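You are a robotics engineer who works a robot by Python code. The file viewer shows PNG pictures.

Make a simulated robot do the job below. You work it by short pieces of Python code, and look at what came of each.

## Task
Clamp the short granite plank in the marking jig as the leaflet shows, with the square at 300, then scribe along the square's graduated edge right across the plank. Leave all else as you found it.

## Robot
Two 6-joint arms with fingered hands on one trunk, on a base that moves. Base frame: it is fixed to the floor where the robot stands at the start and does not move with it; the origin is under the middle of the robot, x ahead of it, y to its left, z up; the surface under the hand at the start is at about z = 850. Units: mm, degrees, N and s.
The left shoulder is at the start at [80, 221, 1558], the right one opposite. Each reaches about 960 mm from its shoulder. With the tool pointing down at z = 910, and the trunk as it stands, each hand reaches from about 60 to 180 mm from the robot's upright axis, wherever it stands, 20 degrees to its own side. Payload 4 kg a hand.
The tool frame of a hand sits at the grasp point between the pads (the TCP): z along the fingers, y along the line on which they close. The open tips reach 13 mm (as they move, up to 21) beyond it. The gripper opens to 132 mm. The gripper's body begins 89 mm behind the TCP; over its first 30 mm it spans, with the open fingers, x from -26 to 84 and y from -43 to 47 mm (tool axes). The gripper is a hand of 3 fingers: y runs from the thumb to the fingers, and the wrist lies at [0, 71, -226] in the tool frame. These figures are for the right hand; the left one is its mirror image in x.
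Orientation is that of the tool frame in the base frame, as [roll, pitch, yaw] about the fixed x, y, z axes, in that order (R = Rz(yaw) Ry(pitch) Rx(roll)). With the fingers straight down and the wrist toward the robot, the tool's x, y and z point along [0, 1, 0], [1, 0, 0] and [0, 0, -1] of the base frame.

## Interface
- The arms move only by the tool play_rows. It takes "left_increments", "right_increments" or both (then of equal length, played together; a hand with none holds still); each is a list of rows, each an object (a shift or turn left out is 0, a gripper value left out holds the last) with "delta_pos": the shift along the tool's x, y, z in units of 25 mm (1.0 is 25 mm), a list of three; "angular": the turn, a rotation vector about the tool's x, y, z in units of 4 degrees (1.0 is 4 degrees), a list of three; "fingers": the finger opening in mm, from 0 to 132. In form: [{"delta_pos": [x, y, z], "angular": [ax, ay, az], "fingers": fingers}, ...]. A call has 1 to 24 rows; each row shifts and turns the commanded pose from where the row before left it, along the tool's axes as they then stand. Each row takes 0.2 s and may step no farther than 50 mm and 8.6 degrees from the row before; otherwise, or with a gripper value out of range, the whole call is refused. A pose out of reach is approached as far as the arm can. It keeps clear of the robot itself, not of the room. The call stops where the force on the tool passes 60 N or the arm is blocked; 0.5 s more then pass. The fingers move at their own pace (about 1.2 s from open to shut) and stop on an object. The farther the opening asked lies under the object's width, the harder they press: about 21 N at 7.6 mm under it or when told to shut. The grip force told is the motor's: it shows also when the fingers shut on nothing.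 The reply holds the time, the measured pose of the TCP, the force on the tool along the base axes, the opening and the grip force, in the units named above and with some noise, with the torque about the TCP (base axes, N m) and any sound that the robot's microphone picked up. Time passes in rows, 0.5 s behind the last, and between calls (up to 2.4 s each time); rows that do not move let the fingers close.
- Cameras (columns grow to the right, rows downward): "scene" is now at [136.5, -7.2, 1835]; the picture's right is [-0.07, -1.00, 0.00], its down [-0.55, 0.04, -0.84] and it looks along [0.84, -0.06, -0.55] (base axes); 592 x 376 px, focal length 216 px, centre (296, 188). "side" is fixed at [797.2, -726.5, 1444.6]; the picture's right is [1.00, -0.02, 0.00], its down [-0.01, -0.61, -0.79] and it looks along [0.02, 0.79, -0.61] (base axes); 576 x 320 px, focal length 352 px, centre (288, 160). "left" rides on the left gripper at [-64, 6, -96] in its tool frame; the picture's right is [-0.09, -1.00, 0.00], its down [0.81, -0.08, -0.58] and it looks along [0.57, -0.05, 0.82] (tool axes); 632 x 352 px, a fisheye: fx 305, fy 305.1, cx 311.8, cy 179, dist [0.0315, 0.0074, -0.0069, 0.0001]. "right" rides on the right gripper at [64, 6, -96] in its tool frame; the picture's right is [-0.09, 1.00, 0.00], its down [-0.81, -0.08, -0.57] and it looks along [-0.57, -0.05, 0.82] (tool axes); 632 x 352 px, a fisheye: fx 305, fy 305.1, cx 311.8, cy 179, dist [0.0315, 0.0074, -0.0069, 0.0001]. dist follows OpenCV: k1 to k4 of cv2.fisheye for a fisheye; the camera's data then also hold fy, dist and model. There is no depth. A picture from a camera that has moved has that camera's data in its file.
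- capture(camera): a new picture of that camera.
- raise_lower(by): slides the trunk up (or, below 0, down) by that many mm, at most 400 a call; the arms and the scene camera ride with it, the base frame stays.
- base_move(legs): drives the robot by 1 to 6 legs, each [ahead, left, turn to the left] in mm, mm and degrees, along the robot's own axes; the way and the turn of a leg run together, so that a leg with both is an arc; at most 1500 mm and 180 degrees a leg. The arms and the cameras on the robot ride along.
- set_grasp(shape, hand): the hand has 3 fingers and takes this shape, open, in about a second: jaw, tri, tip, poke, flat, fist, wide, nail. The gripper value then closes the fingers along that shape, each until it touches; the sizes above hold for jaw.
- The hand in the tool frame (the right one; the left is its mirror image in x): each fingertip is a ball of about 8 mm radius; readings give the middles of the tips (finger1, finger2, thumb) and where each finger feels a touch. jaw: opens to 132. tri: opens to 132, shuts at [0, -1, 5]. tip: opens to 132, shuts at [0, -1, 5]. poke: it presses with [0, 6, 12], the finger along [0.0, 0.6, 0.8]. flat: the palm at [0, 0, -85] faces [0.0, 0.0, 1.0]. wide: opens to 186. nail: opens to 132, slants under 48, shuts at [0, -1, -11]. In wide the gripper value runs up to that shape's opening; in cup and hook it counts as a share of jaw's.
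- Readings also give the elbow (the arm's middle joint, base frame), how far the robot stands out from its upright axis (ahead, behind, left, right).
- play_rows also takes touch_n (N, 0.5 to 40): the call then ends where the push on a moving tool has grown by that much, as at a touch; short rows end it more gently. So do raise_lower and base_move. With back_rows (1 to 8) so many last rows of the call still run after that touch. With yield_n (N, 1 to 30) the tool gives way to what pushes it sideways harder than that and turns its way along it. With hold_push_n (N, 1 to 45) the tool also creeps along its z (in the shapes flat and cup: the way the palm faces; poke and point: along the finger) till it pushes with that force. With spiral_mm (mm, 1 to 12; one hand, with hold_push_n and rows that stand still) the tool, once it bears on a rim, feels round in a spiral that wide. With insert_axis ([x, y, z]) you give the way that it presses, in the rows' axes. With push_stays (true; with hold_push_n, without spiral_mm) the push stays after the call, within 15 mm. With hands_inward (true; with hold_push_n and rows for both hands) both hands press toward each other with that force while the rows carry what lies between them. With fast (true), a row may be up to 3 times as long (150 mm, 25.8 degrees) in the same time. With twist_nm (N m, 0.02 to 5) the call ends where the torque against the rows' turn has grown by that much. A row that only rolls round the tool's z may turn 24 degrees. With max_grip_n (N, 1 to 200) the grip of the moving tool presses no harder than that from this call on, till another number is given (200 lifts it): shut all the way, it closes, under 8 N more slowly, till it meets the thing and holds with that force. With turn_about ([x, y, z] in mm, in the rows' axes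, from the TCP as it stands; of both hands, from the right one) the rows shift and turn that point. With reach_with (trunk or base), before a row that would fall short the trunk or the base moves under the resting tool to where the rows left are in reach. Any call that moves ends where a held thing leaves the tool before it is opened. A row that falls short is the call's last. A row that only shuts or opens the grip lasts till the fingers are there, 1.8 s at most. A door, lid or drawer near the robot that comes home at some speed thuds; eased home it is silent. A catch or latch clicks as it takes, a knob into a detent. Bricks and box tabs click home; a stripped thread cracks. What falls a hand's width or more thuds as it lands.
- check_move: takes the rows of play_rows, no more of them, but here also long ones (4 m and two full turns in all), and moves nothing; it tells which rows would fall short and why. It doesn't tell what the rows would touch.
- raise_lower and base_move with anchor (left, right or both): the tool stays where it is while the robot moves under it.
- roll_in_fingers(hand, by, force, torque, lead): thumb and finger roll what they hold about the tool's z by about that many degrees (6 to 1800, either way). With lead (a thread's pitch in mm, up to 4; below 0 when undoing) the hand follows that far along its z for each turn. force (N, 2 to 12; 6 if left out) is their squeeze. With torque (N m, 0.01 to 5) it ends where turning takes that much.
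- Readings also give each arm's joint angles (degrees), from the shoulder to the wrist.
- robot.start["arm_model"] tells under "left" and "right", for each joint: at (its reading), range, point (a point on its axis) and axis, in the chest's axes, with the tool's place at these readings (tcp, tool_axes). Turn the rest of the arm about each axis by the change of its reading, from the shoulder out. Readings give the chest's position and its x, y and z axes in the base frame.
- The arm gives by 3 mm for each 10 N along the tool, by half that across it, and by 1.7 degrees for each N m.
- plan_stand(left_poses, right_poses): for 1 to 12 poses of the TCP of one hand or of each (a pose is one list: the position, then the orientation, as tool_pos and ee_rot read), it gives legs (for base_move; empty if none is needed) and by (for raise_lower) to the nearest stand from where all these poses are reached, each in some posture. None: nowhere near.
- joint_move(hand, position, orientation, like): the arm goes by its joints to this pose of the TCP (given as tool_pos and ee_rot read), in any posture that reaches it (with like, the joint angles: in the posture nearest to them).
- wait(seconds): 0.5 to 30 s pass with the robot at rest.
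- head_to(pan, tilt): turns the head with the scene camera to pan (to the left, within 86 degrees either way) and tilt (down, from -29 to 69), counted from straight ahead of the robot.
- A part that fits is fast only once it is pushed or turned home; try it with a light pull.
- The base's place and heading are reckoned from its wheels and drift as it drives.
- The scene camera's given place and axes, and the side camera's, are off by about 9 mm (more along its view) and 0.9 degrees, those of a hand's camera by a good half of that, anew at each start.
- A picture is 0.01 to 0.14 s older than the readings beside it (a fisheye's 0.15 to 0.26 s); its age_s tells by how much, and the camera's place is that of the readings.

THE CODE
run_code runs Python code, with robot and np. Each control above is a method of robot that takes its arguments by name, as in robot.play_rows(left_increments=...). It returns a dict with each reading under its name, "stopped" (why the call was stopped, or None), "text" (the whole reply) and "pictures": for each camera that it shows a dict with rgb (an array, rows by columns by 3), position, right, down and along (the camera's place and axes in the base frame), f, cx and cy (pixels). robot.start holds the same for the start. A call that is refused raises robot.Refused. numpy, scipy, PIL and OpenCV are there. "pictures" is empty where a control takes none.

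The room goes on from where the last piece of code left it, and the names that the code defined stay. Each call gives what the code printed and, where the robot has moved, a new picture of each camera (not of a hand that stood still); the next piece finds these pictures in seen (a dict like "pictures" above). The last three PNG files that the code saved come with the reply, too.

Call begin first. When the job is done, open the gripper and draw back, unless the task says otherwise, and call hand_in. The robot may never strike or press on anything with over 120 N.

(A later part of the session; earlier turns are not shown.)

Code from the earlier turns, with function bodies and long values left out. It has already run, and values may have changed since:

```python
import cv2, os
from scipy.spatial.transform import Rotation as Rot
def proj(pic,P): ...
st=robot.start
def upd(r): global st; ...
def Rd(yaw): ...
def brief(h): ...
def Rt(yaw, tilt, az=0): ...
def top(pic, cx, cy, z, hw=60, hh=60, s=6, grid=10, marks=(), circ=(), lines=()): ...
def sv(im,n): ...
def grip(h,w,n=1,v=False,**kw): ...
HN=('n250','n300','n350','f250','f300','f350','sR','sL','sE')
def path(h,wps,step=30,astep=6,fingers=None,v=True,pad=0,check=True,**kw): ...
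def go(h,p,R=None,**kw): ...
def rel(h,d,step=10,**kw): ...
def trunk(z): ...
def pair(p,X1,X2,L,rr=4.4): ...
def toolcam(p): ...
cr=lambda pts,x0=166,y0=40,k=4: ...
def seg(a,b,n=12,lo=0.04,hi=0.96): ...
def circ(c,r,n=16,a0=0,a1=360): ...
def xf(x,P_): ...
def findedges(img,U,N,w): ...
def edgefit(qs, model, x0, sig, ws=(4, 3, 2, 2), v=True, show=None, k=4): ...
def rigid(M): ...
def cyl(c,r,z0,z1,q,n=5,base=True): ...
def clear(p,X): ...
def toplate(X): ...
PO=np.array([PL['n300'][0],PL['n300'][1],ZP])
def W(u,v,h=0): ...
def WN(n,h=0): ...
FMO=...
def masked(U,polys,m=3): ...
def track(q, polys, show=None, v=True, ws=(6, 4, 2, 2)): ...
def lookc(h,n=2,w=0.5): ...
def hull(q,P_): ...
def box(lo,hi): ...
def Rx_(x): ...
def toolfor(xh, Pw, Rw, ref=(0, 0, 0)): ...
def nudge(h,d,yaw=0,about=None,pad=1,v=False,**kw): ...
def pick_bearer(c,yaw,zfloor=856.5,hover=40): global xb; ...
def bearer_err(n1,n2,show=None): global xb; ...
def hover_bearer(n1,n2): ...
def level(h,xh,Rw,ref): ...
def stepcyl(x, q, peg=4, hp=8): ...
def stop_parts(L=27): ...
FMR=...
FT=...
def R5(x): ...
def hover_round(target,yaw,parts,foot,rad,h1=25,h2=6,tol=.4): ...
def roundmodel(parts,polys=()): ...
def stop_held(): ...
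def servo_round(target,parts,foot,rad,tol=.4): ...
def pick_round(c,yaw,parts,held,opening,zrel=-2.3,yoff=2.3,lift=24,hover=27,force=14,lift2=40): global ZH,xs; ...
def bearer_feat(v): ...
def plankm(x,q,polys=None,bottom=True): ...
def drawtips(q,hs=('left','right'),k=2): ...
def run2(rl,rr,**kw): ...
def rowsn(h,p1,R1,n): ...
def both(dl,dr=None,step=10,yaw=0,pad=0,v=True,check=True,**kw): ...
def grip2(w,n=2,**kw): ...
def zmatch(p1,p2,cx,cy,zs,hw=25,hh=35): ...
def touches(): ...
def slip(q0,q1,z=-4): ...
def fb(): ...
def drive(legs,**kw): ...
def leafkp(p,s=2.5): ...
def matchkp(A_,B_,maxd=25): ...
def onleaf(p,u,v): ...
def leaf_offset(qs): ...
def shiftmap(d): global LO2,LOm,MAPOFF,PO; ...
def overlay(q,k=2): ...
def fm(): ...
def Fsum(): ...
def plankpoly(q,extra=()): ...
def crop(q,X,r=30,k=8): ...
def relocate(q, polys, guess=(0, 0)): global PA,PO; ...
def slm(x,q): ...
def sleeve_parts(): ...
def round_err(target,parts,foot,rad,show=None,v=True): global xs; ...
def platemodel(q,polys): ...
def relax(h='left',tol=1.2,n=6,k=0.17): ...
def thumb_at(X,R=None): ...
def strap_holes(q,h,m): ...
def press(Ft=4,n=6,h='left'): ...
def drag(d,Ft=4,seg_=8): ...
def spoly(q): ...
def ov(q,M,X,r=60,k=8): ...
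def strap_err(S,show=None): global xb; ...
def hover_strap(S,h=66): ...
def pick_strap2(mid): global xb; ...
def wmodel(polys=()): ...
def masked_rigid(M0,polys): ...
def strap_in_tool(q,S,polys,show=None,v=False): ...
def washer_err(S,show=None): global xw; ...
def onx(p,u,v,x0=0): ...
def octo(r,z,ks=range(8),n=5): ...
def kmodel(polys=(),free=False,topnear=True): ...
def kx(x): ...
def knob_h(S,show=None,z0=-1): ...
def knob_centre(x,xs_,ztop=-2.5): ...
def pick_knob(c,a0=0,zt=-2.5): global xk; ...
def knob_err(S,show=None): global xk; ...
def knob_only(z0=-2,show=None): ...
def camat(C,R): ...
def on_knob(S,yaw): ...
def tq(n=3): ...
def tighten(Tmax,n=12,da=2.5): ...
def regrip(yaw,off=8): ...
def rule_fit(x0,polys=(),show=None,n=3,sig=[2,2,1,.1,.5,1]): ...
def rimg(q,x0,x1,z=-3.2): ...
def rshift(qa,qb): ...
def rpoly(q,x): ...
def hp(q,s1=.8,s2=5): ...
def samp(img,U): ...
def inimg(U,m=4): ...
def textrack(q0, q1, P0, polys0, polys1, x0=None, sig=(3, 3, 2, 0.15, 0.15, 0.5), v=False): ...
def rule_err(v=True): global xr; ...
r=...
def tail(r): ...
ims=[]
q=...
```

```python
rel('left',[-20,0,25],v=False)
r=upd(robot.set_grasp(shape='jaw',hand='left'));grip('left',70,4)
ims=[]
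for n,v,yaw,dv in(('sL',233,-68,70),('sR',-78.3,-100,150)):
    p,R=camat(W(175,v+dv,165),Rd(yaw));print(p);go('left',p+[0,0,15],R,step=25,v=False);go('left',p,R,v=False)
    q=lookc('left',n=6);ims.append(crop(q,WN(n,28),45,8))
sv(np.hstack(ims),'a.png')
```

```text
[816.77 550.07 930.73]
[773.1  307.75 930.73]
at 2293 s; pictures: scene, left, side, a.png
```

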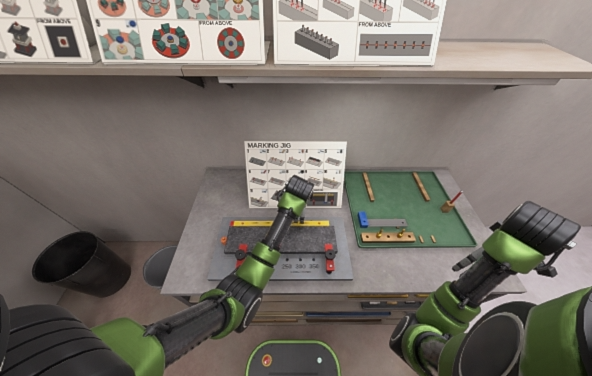

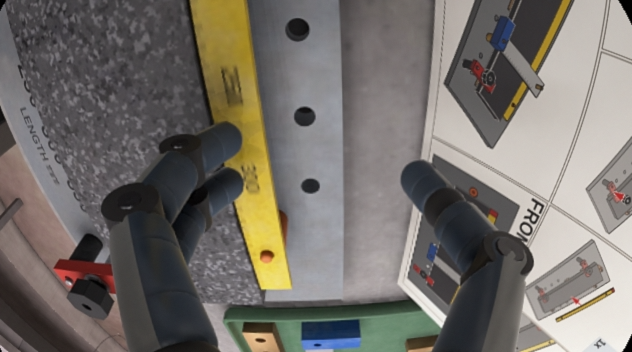

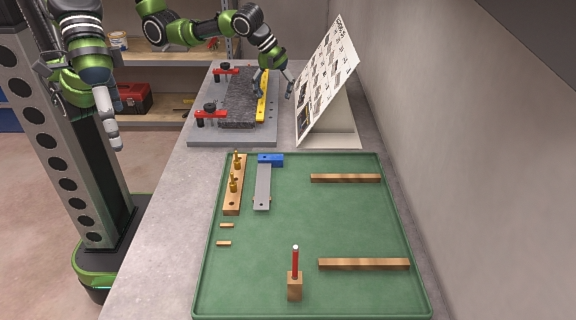

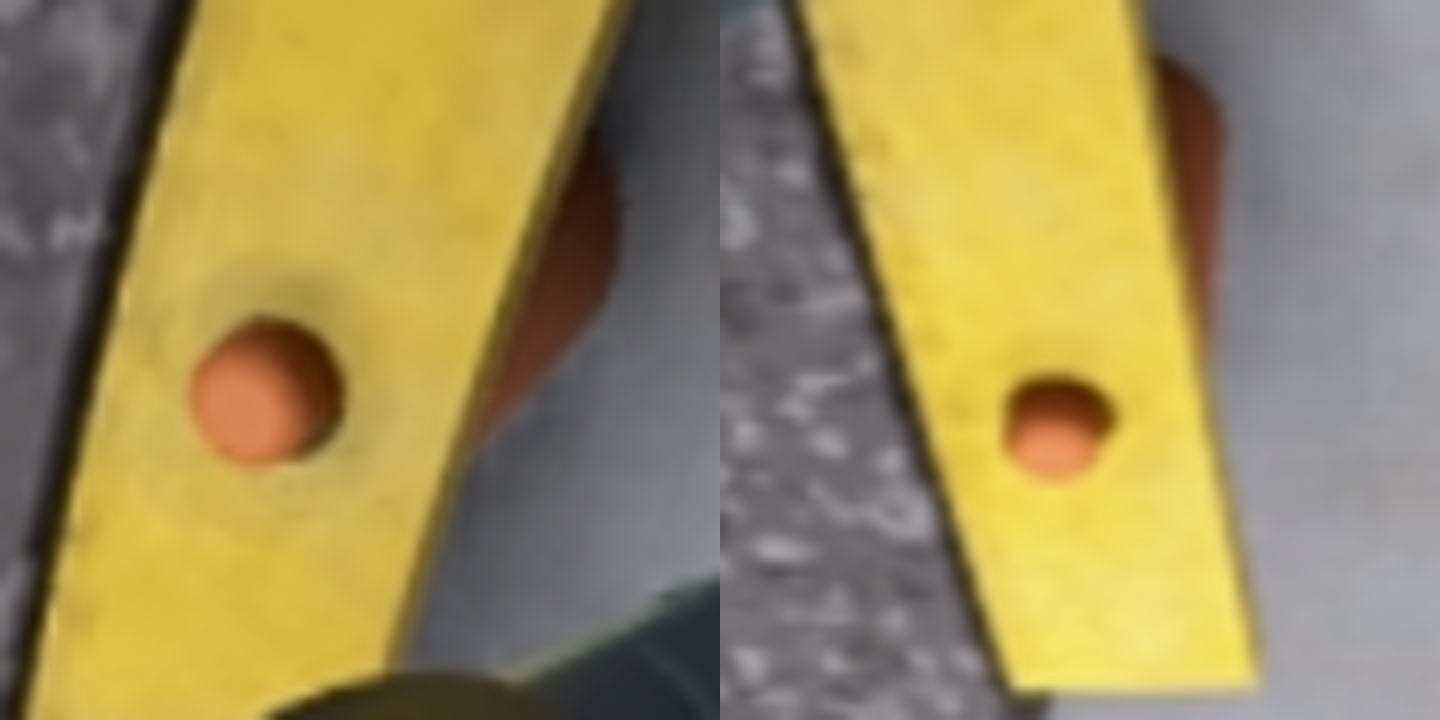

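```python
rel('left',[-30,0,60],step=15,v=False)
go('left',(690,430,1030),Rd(-60),step=25,v=False)
grip('left',132,2)
drive([[6,-455,0]])
go('left',(600,300,1000),Rt(-20,0),step=35,astep=6)
q=lookc('left',n=3);shiftmap((-2.3,-8))
sv(top(q,680,320,PO[2],hw=150,hh=130,s=3.5,grid=20,marks=[WN(n) for n in HN[:6]]),'b.png')
```

```text
base [167.0, -112.3, -0.5] None
left: t=2304.3 pos=[598.2, 298.2, 999.8] rot=[-179.9, -0.2, -20.1] F=[-0.4, 0.4, 0.4] T=[0.02, 0.03, -0.03] w=131.0 gf=0.1 q=[21.5, 1.9, 0.0, 125.8, -29.1, -97.5, -143.0] stop=None
at 2305 s; pictures: scene, right, left, side, b.png
```

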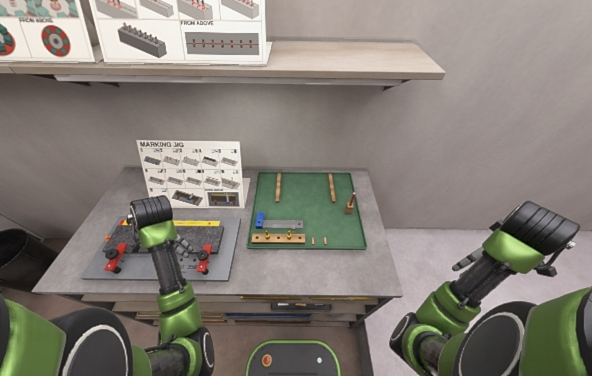

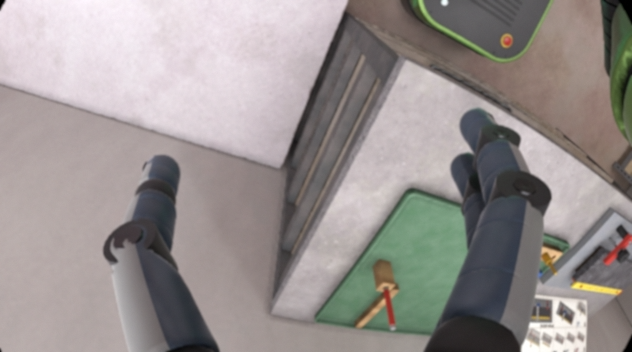

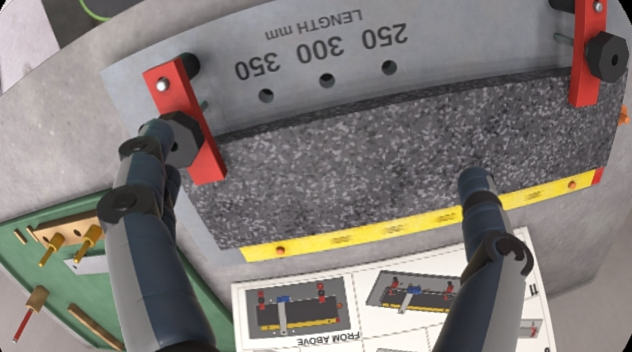

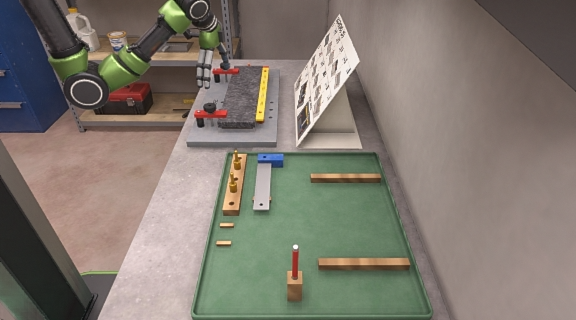

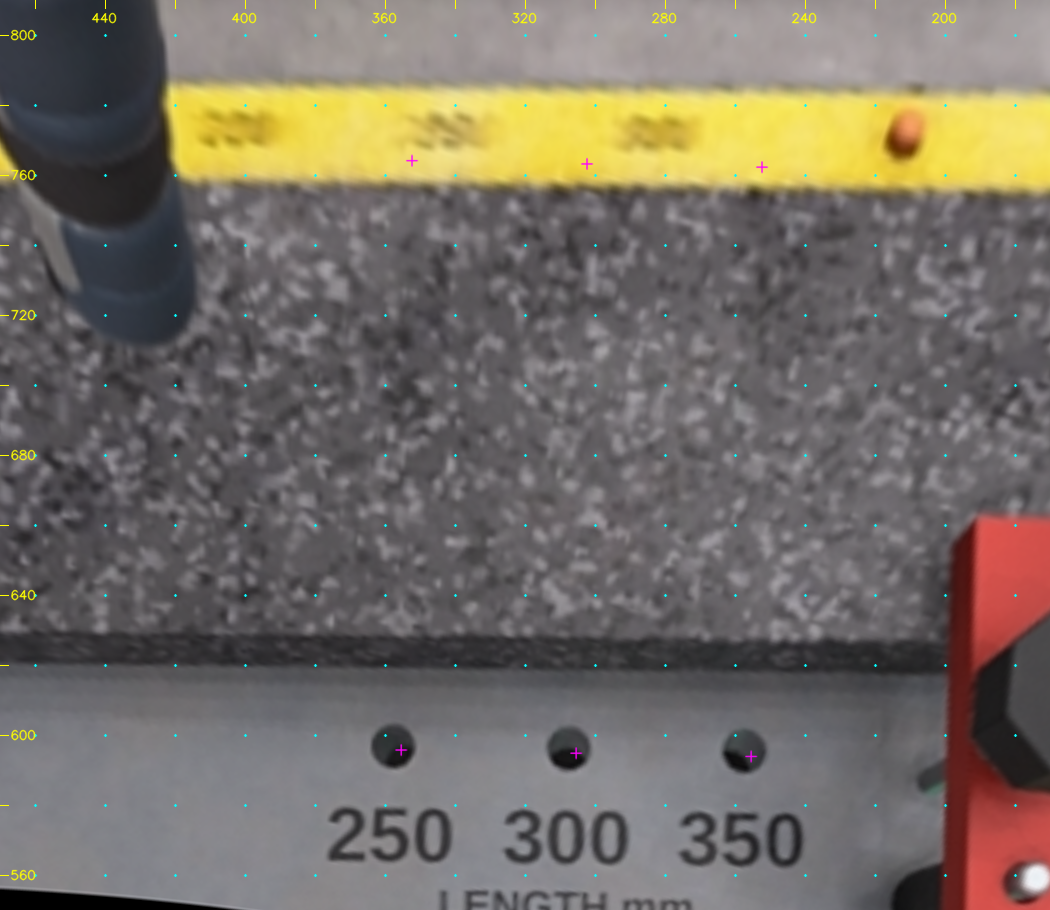

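```python
def plankpoly(q,extra=()):
    return [hull(q,np.array([W(u,v,h) for u in(15,127) for v in np.linspace(-148,284,25) for h in(15,36)])),hull(q,np.array([W(u,v,h) for u in(126,150.5) for v in np.linspace(-117,284,25) for h in(27,32.5)]))]
relocate(q,FMO+plankpoly(q))
grip('left',50,2)
path('left',[((640,100,1000),Rd(-25)),((672,-12,965),Rd(-30))],step=30)
qa=lookc('left',n=4)
go('left',(640,-60,965),Rd(-30),v=False)
qb=lookc('left',n=4)
sv(np.hstack([crop(qa,(684,-9,900),70,5),crop(qb,(684,-96,900),70,5)]),'a.png')
import re
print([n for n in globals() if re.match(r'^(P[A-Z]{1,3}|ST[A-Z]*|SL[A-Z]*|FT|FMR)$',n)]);print(FT)
```

```text
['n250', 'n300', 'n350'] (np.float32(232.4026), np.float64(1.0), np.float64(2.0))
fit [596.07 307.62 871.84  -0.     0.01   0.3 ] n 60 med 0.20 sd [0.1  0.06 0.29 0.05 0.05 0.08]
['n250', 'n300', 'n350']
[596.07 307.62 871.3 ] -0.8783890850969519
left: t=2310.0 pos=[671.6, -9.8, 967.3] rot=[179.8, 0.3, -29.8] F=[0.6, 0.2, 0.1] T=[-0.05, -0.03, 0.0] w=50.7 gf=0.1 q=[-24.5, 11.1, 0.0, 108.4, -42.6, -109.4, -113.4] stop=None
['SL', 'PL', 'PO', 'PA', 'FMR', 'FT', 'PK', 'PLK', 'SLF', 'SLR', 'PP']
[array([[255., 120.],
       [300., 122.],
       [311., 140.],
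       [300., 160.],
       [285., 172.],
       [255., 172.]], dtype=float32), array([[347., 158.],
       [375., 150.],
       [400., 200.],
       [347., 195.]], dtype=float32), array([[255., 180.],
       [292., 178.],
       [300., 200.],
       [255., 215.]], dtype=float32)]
at 2312 s; pictures: scene, left, side, a.png
```

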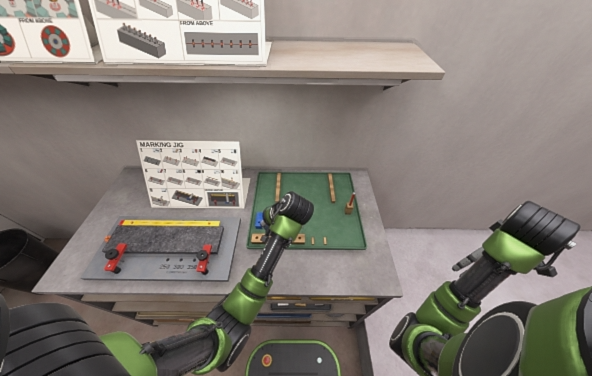

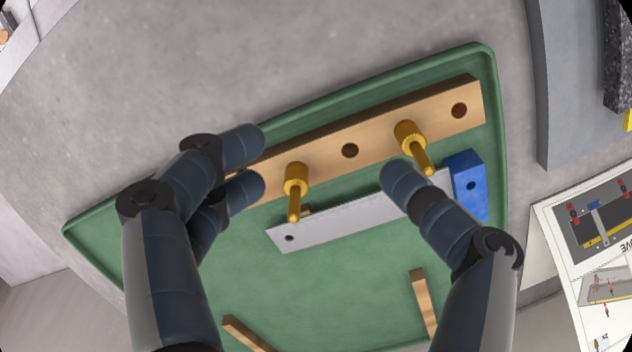

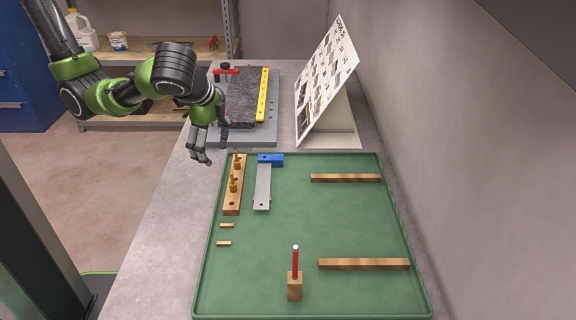

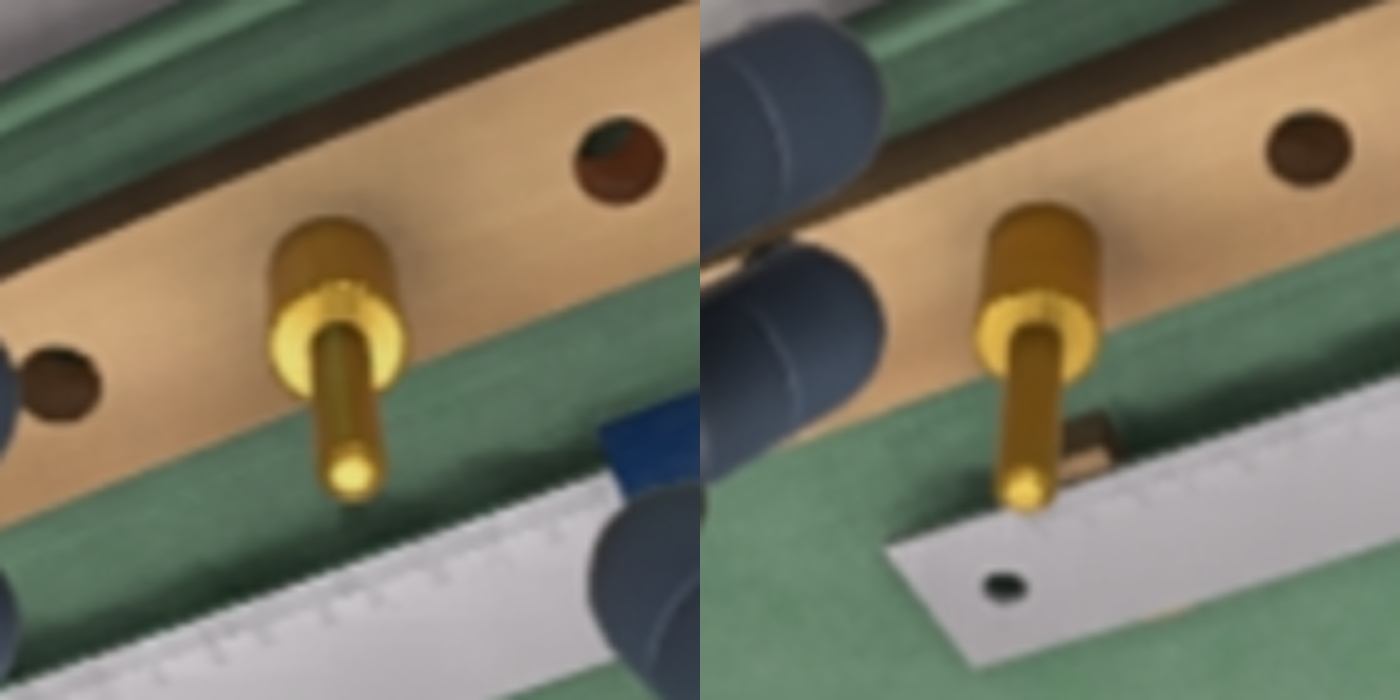

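```python
def pinM(c,rb,z0,zs,rp,zt,q):
    a=np.degrees(np.arctan2(*(q['position'][:2]-c[:2])[::-1]))
    return np.vstack([cyl(c,rb,z0,zs,q,8,True),circ([c[0],c[1],zs],rb,14,a-130,a+130),cyl(c,rp,zs+14,zt-3,q,8,False),circ([c[0],c[1],zt-1.5],rp,7,a+120,a+240)])
def m2(x,q):
    o=np.array([x[9],x[10]]) if q is qb else np.zeros(2)
    L=[pinM(x[0:2]+o,x[4],x[8],x[5],x[6],x[7],q)]
    if q is qb:L.append(pinM(x[2:4]+o,x[4],x[8],x[5],x[6],x[7],q))
    return np.vstack(L)
x=edgefit([qa,qb],m2,[684,-9,684,-96,9,898,4,932,876,0,0],[3,3,3,3,1,3,.5,3,.5,.7,.7],ws=(6,4,2,2),show='a.png',k=5)
```

```text
fit [682.84 -10.06 682.09 -96.63   8.37 899.23   3.7  931.36 875.92   0.09
  -0.46] n 180 med 0.41 sd [0.24 0.08 0.27 0.31 0.05 0.47 0.03 0.46 0.49 0.16 0.14]
at 2312 s; pictures: a.png
```

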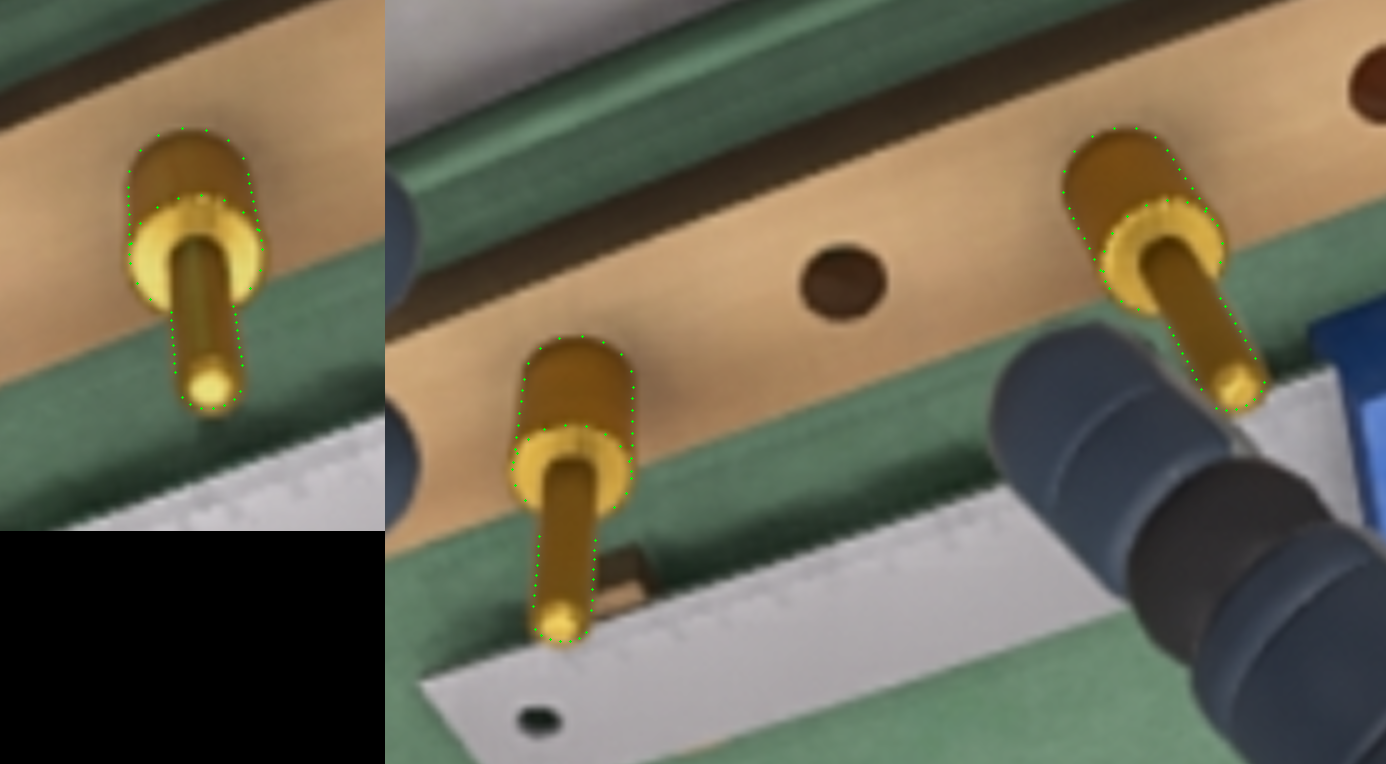

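```python
PIN=[('cyl',8.8,1,22),('circ',8.8,0,110,16),('circ',8.8,23,70,8),('cyl',3.9,-30,-14)]
PINH=PIN+[('cyl',5.9,30,38),('circ',5.7,39.5,60,7)]
trunk(1460)
pick_round((682.1,-96.6,899.2),-42,PIN,PINH,36,zrel=1.0,yoff=2.6,lift=22,hover=30,force=12,lift2=25)
print(brief('left'),st.get('left_touch'),st['left_fingertips'])
q=lookc('left',n=4);sv(crop(toolcam(q),[0,2,8],70,7),'a.png')
```

```text
trunk [170.9, -113.6, 1460.6] None
fit [ 0.12 -2.56 29.06 -0.05 -0.05 -0.19] n 52 med 0.42 sd [0.28 0.07 0.55 0.09 0.11 0.05]
world [683.19 -94.63 898.96]
left: t=2320.4 pos=[683.0, -93.2, 900.8] rot=[-180.0, 0.3, -41.7] F=[0.1, -0.5, -0.3] T=[0.0, -0.03, 0.0] w=37.2 gf=0.1 q=[-32.9, 12.8, 0.0, 87.6, -39.5, -92.7, -103.2] stop=None
fit [ 2.29  2.18  4.98 -0.21 -1.16  0.1 ] n 52 med 0.41 sd [1.16 0.17 1.84 0.15 0.59 0.1 ]
left: t=2323.6 pos=[686.8, -94.6, 900.1] rot=[179.9, 0.3, -41.7] F=[0.0, 0.4, 0.5] T=[0.03, 0.01, 0.03] w=11.6 gf=9.5 q=[-32.9, 13.2, 0.0, 87.2, -39.5, -92.6, -103.2] stop=None [[-12.1, 14.0, 5.3], [12.0, 7.1, 3.6], [0.1, -13.5, 3.1]]
left: t=2327.2 pos=[686.5, -95.1, 924.4] rot=[-180.0, 0.3, -41.7] F=[0.0, 0.3, -1.7] T=[0.01, 0.01, -0.01] w=6.7 gf=11.8 q=[-33.0, 13.6, 0.0, 90.6, -39.7, -95.6, -105.6] stop=None
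fit [-0.97  2.87  4.69  0.87  0.5   0.03] n 53 med 0.47 sd [0.12 0.04 0.05 0.11 0.22 0.05]
left: t=2330.4 pos=[684.4, -94.6, 946.6] rot=[-180.0, 0.3, -41.7] F=[-0.3, 0.2, -0.7] T=[0.0, 0.0, -0.01] w=7.5 gf=11.6 q=[-33.1, 14.1, 0.0, 93.6, -40.0, -98.4, -107.8] stop=None [[-8.3, 9.6, 5.1], [5.4, 5.0, 3.5], [-1.3, -6.0, 3.9]] [[-12.1, 14.0, 5.3], [11.5, 5.5, 3.9], [-0.8, -11.6, 2.9]]
at 2331 s; pictures: scene, right, left, side, b.png, a.png
```

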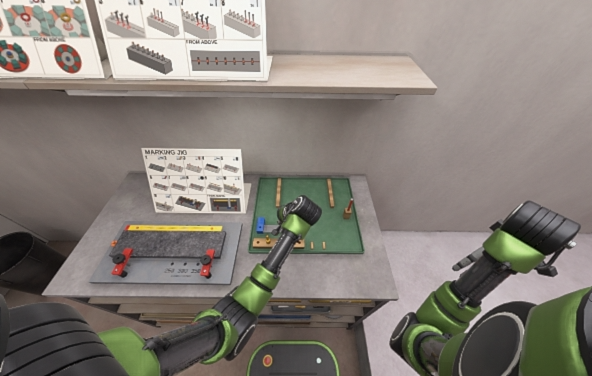

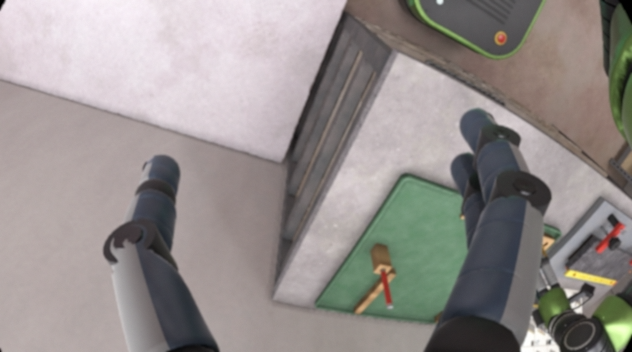

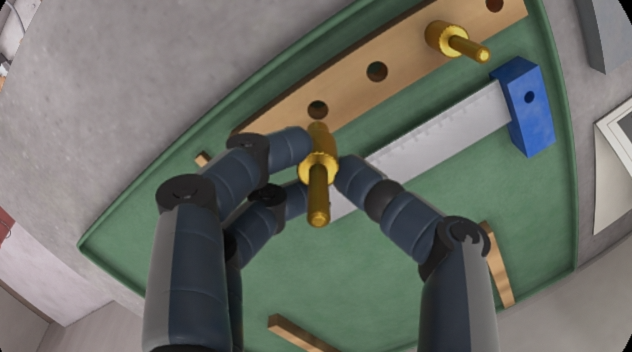

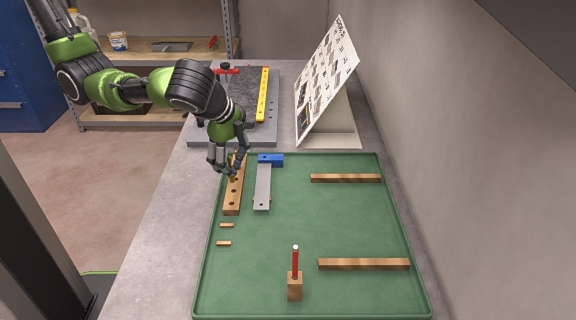

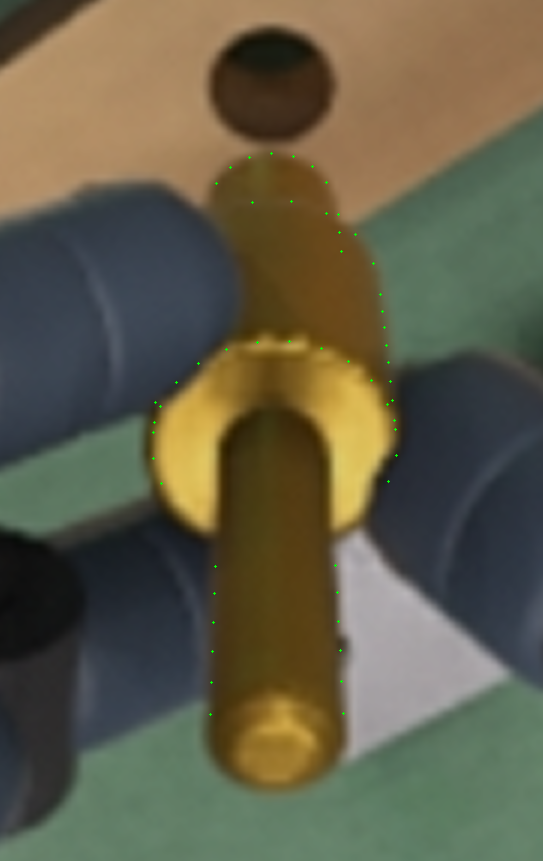

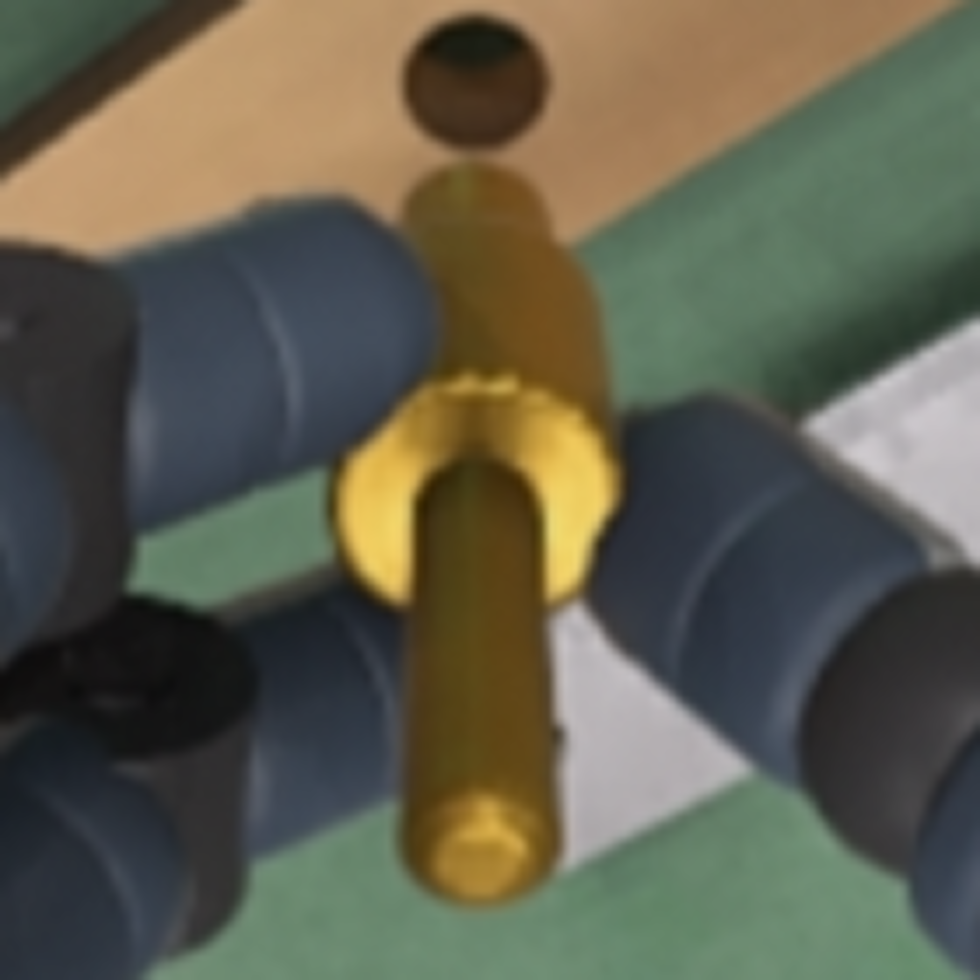

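```python
FT=[np.array([[255,120],[303,122],[314,140],[311,155],[298,166],[255,178]],np.float32),np.array([[338,157],[355,150],[400,190],[400,215],[360,215],[333,185]],np.float32),np.array([[255,185],[305,178],[308,215],[255,235]],np.float32)]
PINH=[('cyl',8.9,1,22),('circ',8.7,0,110,16),('circ',8.9,23,70,8),('cyl',4,-30,-14),('cyl',6,30,37),('circ',5.9,39,60,9)]
def pin_fit(q,x0,zs=.05,show=None):
    base=roundmodel(PINH,FT)
    def m(x,q):
        M=base(np.r_[x[:5],0],q);R=Rot.from_rotvec(np.radians([x[3],x[4],0])).as_matrix();c=circ([0,0,-31.5],4,9,-70,70)
        return np.vstack([M,np.c_[c[:,:3]@R.T+x[:3],c[:,3:]@R.T]])
    return edgefit(toolcam(q),m,x0,[2,2,zs,2,2,.01],ws=(4,3,2),show=show,k=6)
x=pin_fit(q,[-3.2,2.9,1,.8,.5,0],3,'b.png')
xs=pin_fit(q,[-3.2,2.9,1,.8,.5,0]);ZH=1.
FOOT=(0,0,40);RAD=[(-33,4),(0,9),(23,9),(40,6)]
path('left',[((690,-60,1000),Rd(-35)),((720,150,1000),Rd(-5)),(WN('f300',105),Rd(6))],step=28,astep=4)
q=lookc('left',n=3);sv(cv2.resize(q['rgb'],None,fx=2,fy=2,interpolation=cv2.INTER_CUBIC),'a.png')
```

```text
fit [-1.73  3.03  3.84  0.85  0.58  0.  ] n 44 med 0.23 sd [0.32 0.07 0.48 0.08 0.31 0.01]
fit [-3.63  3.36  1.03  0.99  2.08  0.  ] n 44 med 0.24 sd [0.07 0.04 0.06 0.08 0.1  0.01]
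left: t=2335.0 pos=[765.3, 301.7, 977.3] rot=[-180.0, 0.0, 5.8] F=[0.0, 1.0, -1.8] T=[0.03, 0.02, -0.01] w=7.9 gf=11.8 q=[13.6, 25.8, 0.0, 81.4, -40.0, -98.5, -106.6] stop=None
at 2336 s; pictures: scene, left, side, b.png, a.png
```

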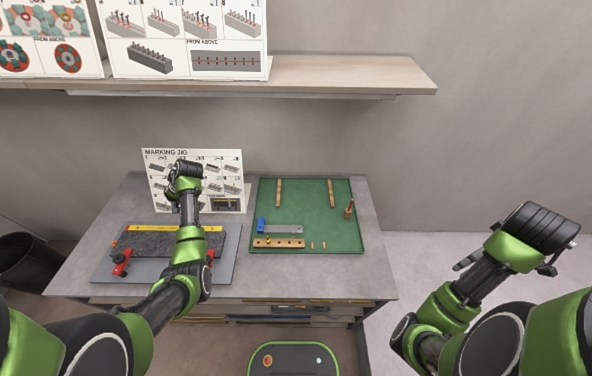

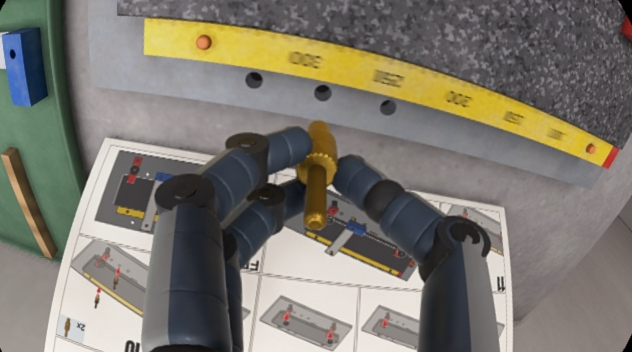

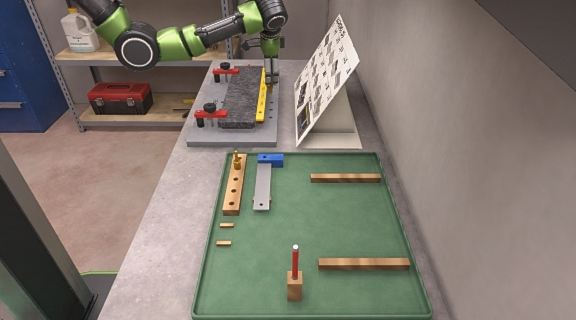

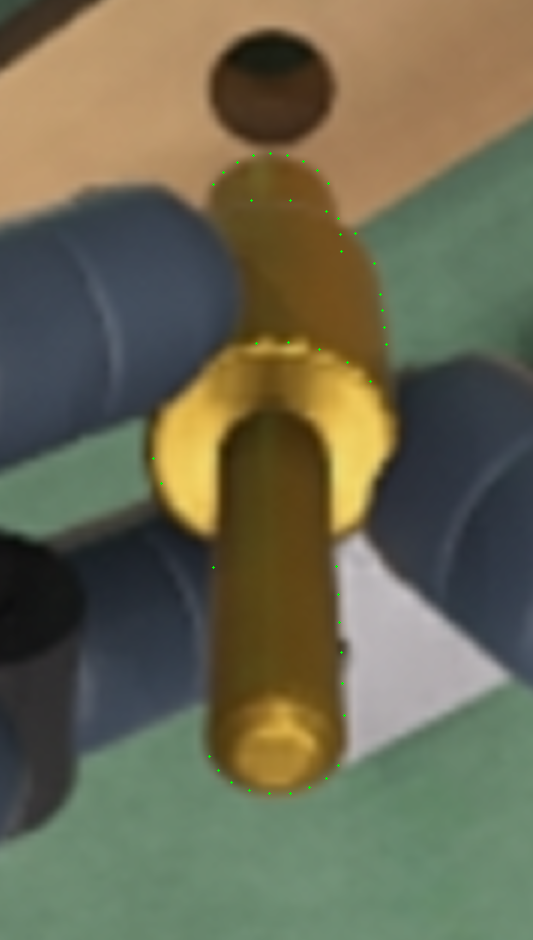

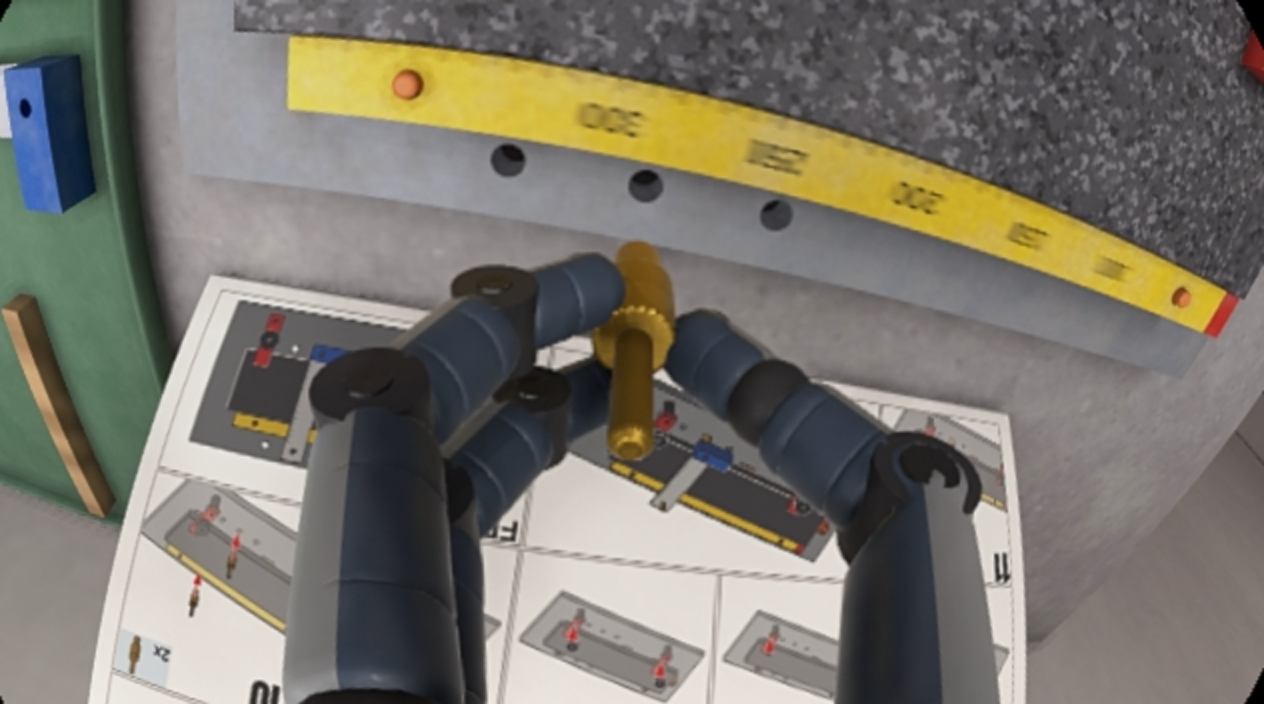

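```python
ZH=2.5
def pin_err(T,show=None,v=True):
    global xs
    q=lookc('left',n=3);base=roundmodel(PINH,FT)
    def m(x,q):
        M=base(np.r_[x[:5],0],q);R=Rot.from_rotvec(np.radians([x[3],x[4],0])).as_matrix();c=circ([0,0,-31.5],4,9,-70,70)
        return np.vstack([M,np.c_[c[:,:3]@R.T+x[:3],c[:,3:]@R.T]])
    xs=edgefit(toolcam(q),m,[xs[0],xs[1],ZH,xs[3],xs[4],0],[2,2,.05,2,2,.01],ws=(5,3,2),v=False)
    hp_=hull(toolcam(q),xf(R5(xs),np.vstack([circ([0,0,z],r+.5)[:,:3] for z,r in RAD])))
    q2=track(q,FMR+FT+[hp_],show=show,v=v)
    e=q2['tp']+q2['tR']@xf(R5(xs),np.array(FOOT,float))-T;ax=q2['tR']@Rx_(R5(xs))[:,2]
    print('xs',xs,'err',e,'tilt',np.degrees(ax[:2]));return e,q2
xs=np.array([-2.6,3.2,2.5,1,1.3,0])
e,q2=pin_err(WN('f300'),'b.png')
level('left',R5(xs),Rd(8),FOOT)
nudge('left',[-e[0],-e[1],20-e[2]])
e,q2=pin_err(WN('f300'))
level('left',R5(xs),Rd(8),FOOT)
nudge('left',[-e[0],-e[1],4-e[2]])
for i in range(4):
    e,q2=pin_err(WN('f300'),'b.png')
    if np.abs(e[:2]).max()<.45:break
    nudge('left',[-e[0]*.65,-e[1]*.65,0])
sv(crop(q2,WN('f300',20),70,7),'a.png')
```

```text
track ['f350'] d [ 1.21 -0.07  0.34] [-0.   -0.02  0.01]
xs [-1.92  3.59  2.49  2.16 -0.5   0.  ] err [-0.22 -4.34 63.43] tilt [-0.71  2.14]
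track ['f350'] d [1.48 0.95 0.27] [ 0.01 -0.01  0.02]
xs [-2.15  3.31  2.5   2.21 -0.94  0.  ] err [-0.98  2.96 20.21] tilt [-0.44  0.07]
Traceback (most recent call last):
  File "code201", line 21, in <module>
    e,q2=pin_err(WN('f300'),'b.png')
         ~~~~~~~^^^^^^^^^^^^^^^^^^^^
  File "code201", line 10, in pin_err
    q2=track(q,FMR+FT+[hp_],show=show,v=v)
  File "code42", line 21, in track
    M,used=platemodel(q,polys);c=q['tp'].copy();M=M.copy();M[:,:3]-=c
           ~~~~~~~~~~^^^^^^^^^
  File "code88", line 19, in platemodel
    return np.vstack(M),used
           ~~~~~~~~~^^^
ValueError: need at least one array to concatenate
at 2342 s; pictures: scene, left, side, b.png
```

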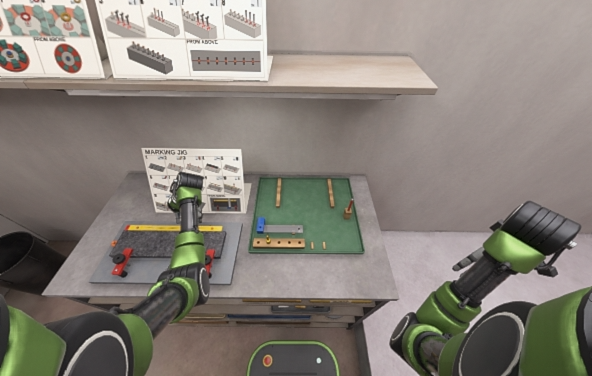

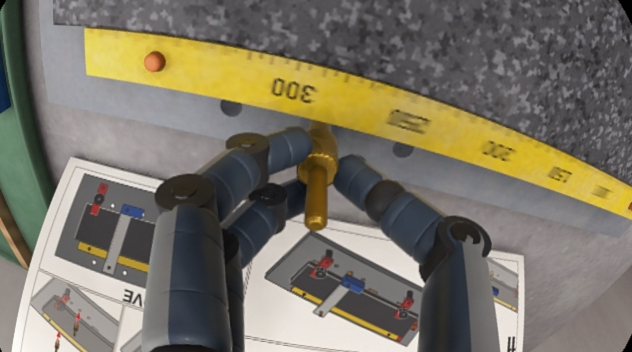

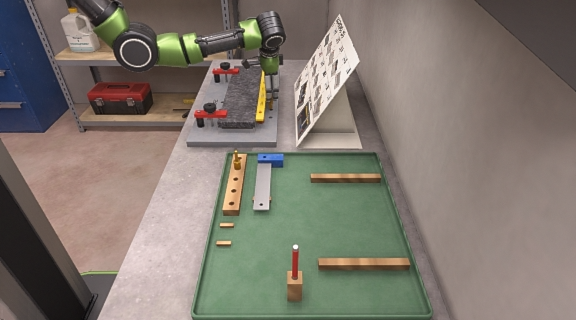

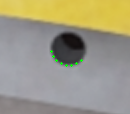

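```python
def outline(q,u0,u1,v0,v1,h):
    vs=np.linspace(v0,v1,40);us=np.linspace(u0,u1,8)
    P_=[W(u0,v,h) for v in vs]+[W(u,v1,h) for u in us]+[W(u1,v,h) for v in vs[::-1]]+[W(u,v0,h) for u in us[::-1]]
    return proj(q,np.array(P_)).astype(np.float32)
def plankpoly(q,extra=()):return [outline(q,15.5,126.5,-148,284,35.5),outline(q,15.5,126.5,-148,284,15.5),outline(q,126,150.5,-117,284,32.5)]
PINH0=PINH;PINH=PINH0[:4]
for i in range(4):
    e,q2=pin_err(WN('f300'),'b.png')
    if np.abs(e[:2]).max()<.45:break
    nudge('left',[-e[0]*.65,-e[1]*.65,0])
sv(ov(q2,circ(WN('f300'),6.25,24),WN('f300',20),70,7),'a.png')
```

```text
track ['f250', 'f350'] d [ 1.38  1.24 -0.29] [-0.03 -0.01  0.03]
xs [-2.03  3.33  2.49  2.19 -0.63  0.  ] err [-0.07 -0.3   3.87] tilt [ 0.27 -0.15]
at 2342 s; pictures: scene, side, b.png, a.png
```

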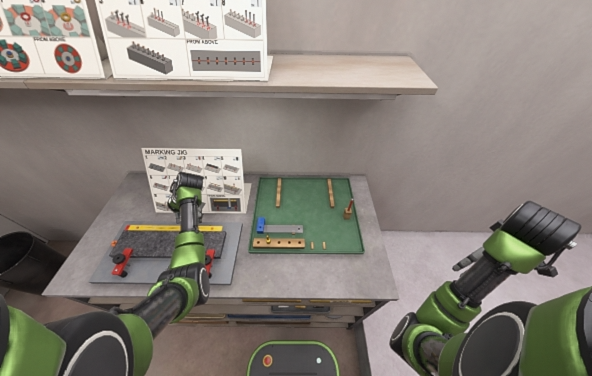

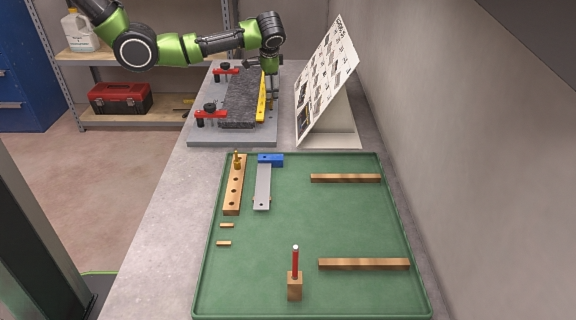

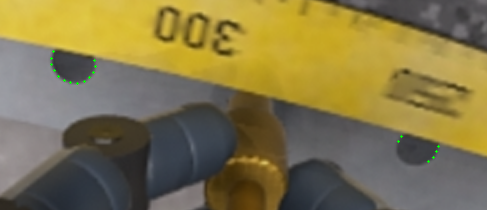

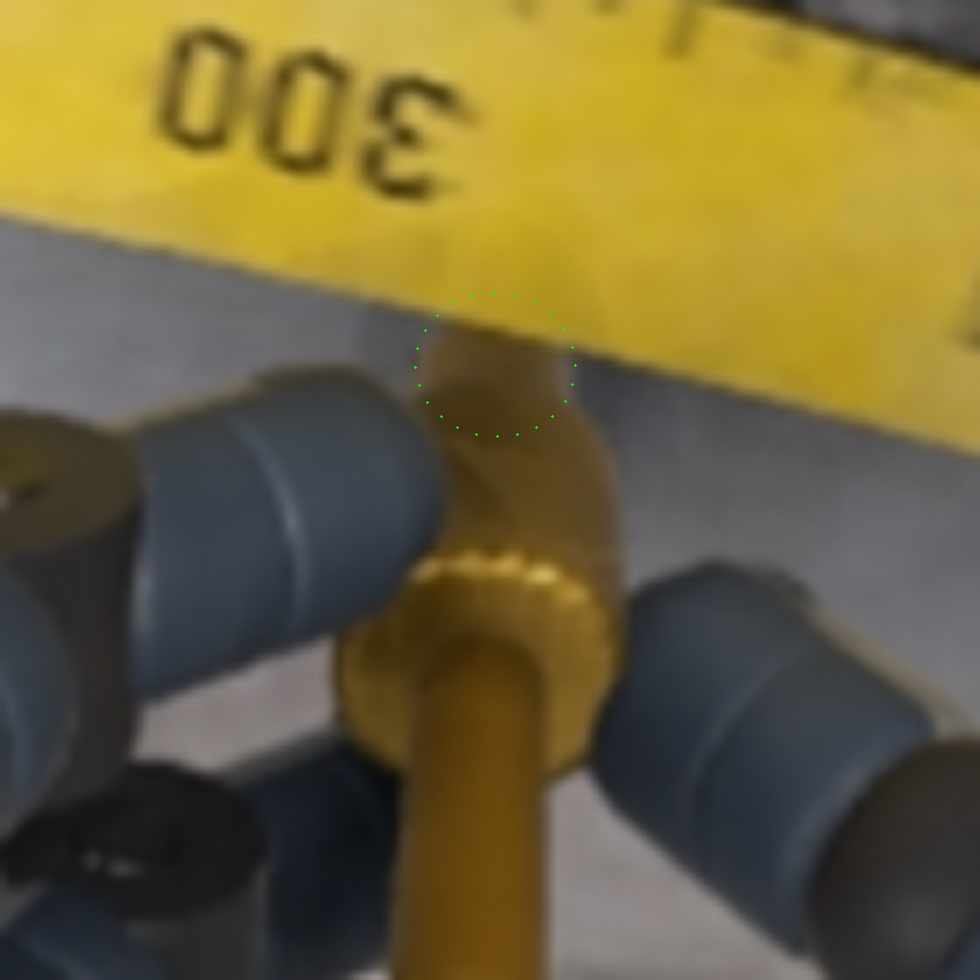

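```python
r=rel('left',[0,0,-14],step=.8,touch_n=3)
e,q2=pin_err(WN('f300'));print(st['left_mean force'],st.get('left_touch'))
sv(crop(q2,WN('f300',20),70,7),'a.png')
```

```text
left: t=2346.0 pos=[765.1, 307.3, 903.1] rot=[177.5, -0.8, 8.0] F=[0.3, 0.8, -0.8] T=[0.02, 0.02, -0.02] w=7.9 gf=11.9 q=[15.2, 24.9, 0.0, 70.9, -37.1, -89.7, -98.4] stop=None
Traceback (most recent call last):
  File "code203", line 2, in <module>
    e,q2=pin_err(WN('f300'));print(st['left_mean force'],st.get('left_touch'))
         ~~~~~~~^^^^^^^^^^^^
  File "code201", line 10, in pin_err
    q2=track(q,FMR+FT+[hp_],show=show,v=v)
  File "code42", line 21, in track
    M,used=platemodel(q,polys);c=q['tp'].copy();M=M.copy();M[:,:3]-=c
           ~~~~~~~~~~^^^^^^^^^
  File "code88", line 19, in platemodel
    return np.vstack(M),used
           ~~~~~~~~~^^^
ValueError: need at least one array to concatenate
at 2347 s; pictures: scene, left, side
```

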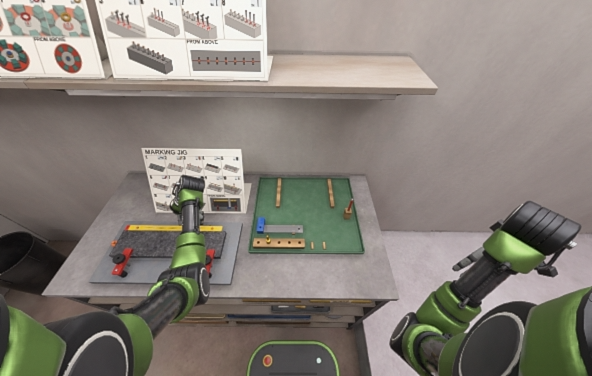

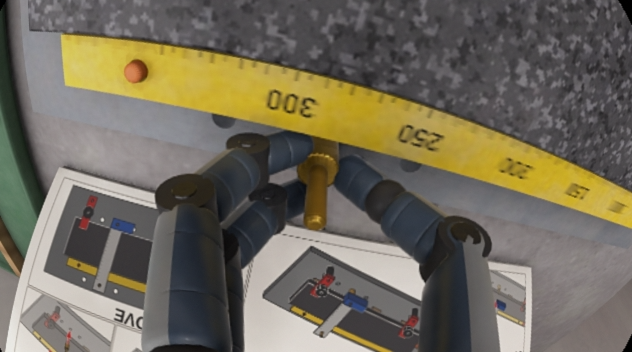

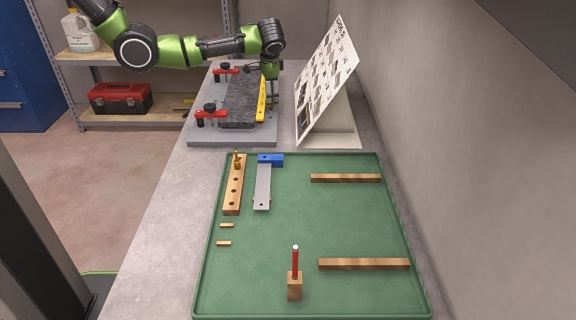

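```python
r=rel('left',[0,0,-12],step=.8,touch_n=3)
upd(robot.wait(seconds=.5));print(st['left_mean force'],st.get('left_touch'),st['left_tool_pos'][2]-PO[2])
grip('left',28,4,v=True)
r=rel('left',[0,0,20],step=2,touch_n=3);assert not r['stopped']
rel('left',[0,0,35],step=6,v=False)
q=lookc('left',n=4);sv(ov(q,pinM(WN('f300'),9,PO[2],PO[2]+23,4,PO[2]+56,q),WN('f300',25),60,8),'a.png')
```

```text
left: t=2349.4 pos=[765.3, 306.7, 896.3] rot=[177.5, -0.8, 8.0] F=[0.7, 0.0, 0.3] T=[0.01, 0.02, -0.04] w=8.4 gf=12.0 q=[15.2, 24.9, 0.0, 69.8, -37.0, -88.8, -97.7] stop=stopped in row 12 (left hand): the force on the tool changed by as much as was asked; the commanded pose now lies on the row's line, as far along as the tool got
[1.39, 0.43, 0.45] [[-7.1, 8.6, 5.1], [6.2, 5.6, 4.2], [-0.4, -6.2, 2.9]] 25.200000000000045
left: t=2352.1 pos=[764.0, 306.1, 896.3] rot=[177.5, -0.8, 8.0] F=[-0.2, 0.2, -0.5] T=[0.0, -0.04, 0.0] w=29.0 gf=0.1 q=[15.2, 24.8, 0.0, 70.0, -37.0, -88.8, -97.8] stop=None [[-12.4, 21.6, 4.8], [11.8, 22.0, 5.1], [0.1, -23.4, 4.3]]
left: t=2354.7 pos=[765.7, 306.4, 915.5] rot=[177.5, -0.9, 8.0] F=[-0.1, 0.0, 0.4] T=[0.0, -0.01, 0.0] w=29.0 gf=0.1 q=[15.2, 24.9, 0.0, 73.1, -37.0, -91.5, -99.7] stop=None
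at 2357 s; pictures: scene, left, side, a.png
```

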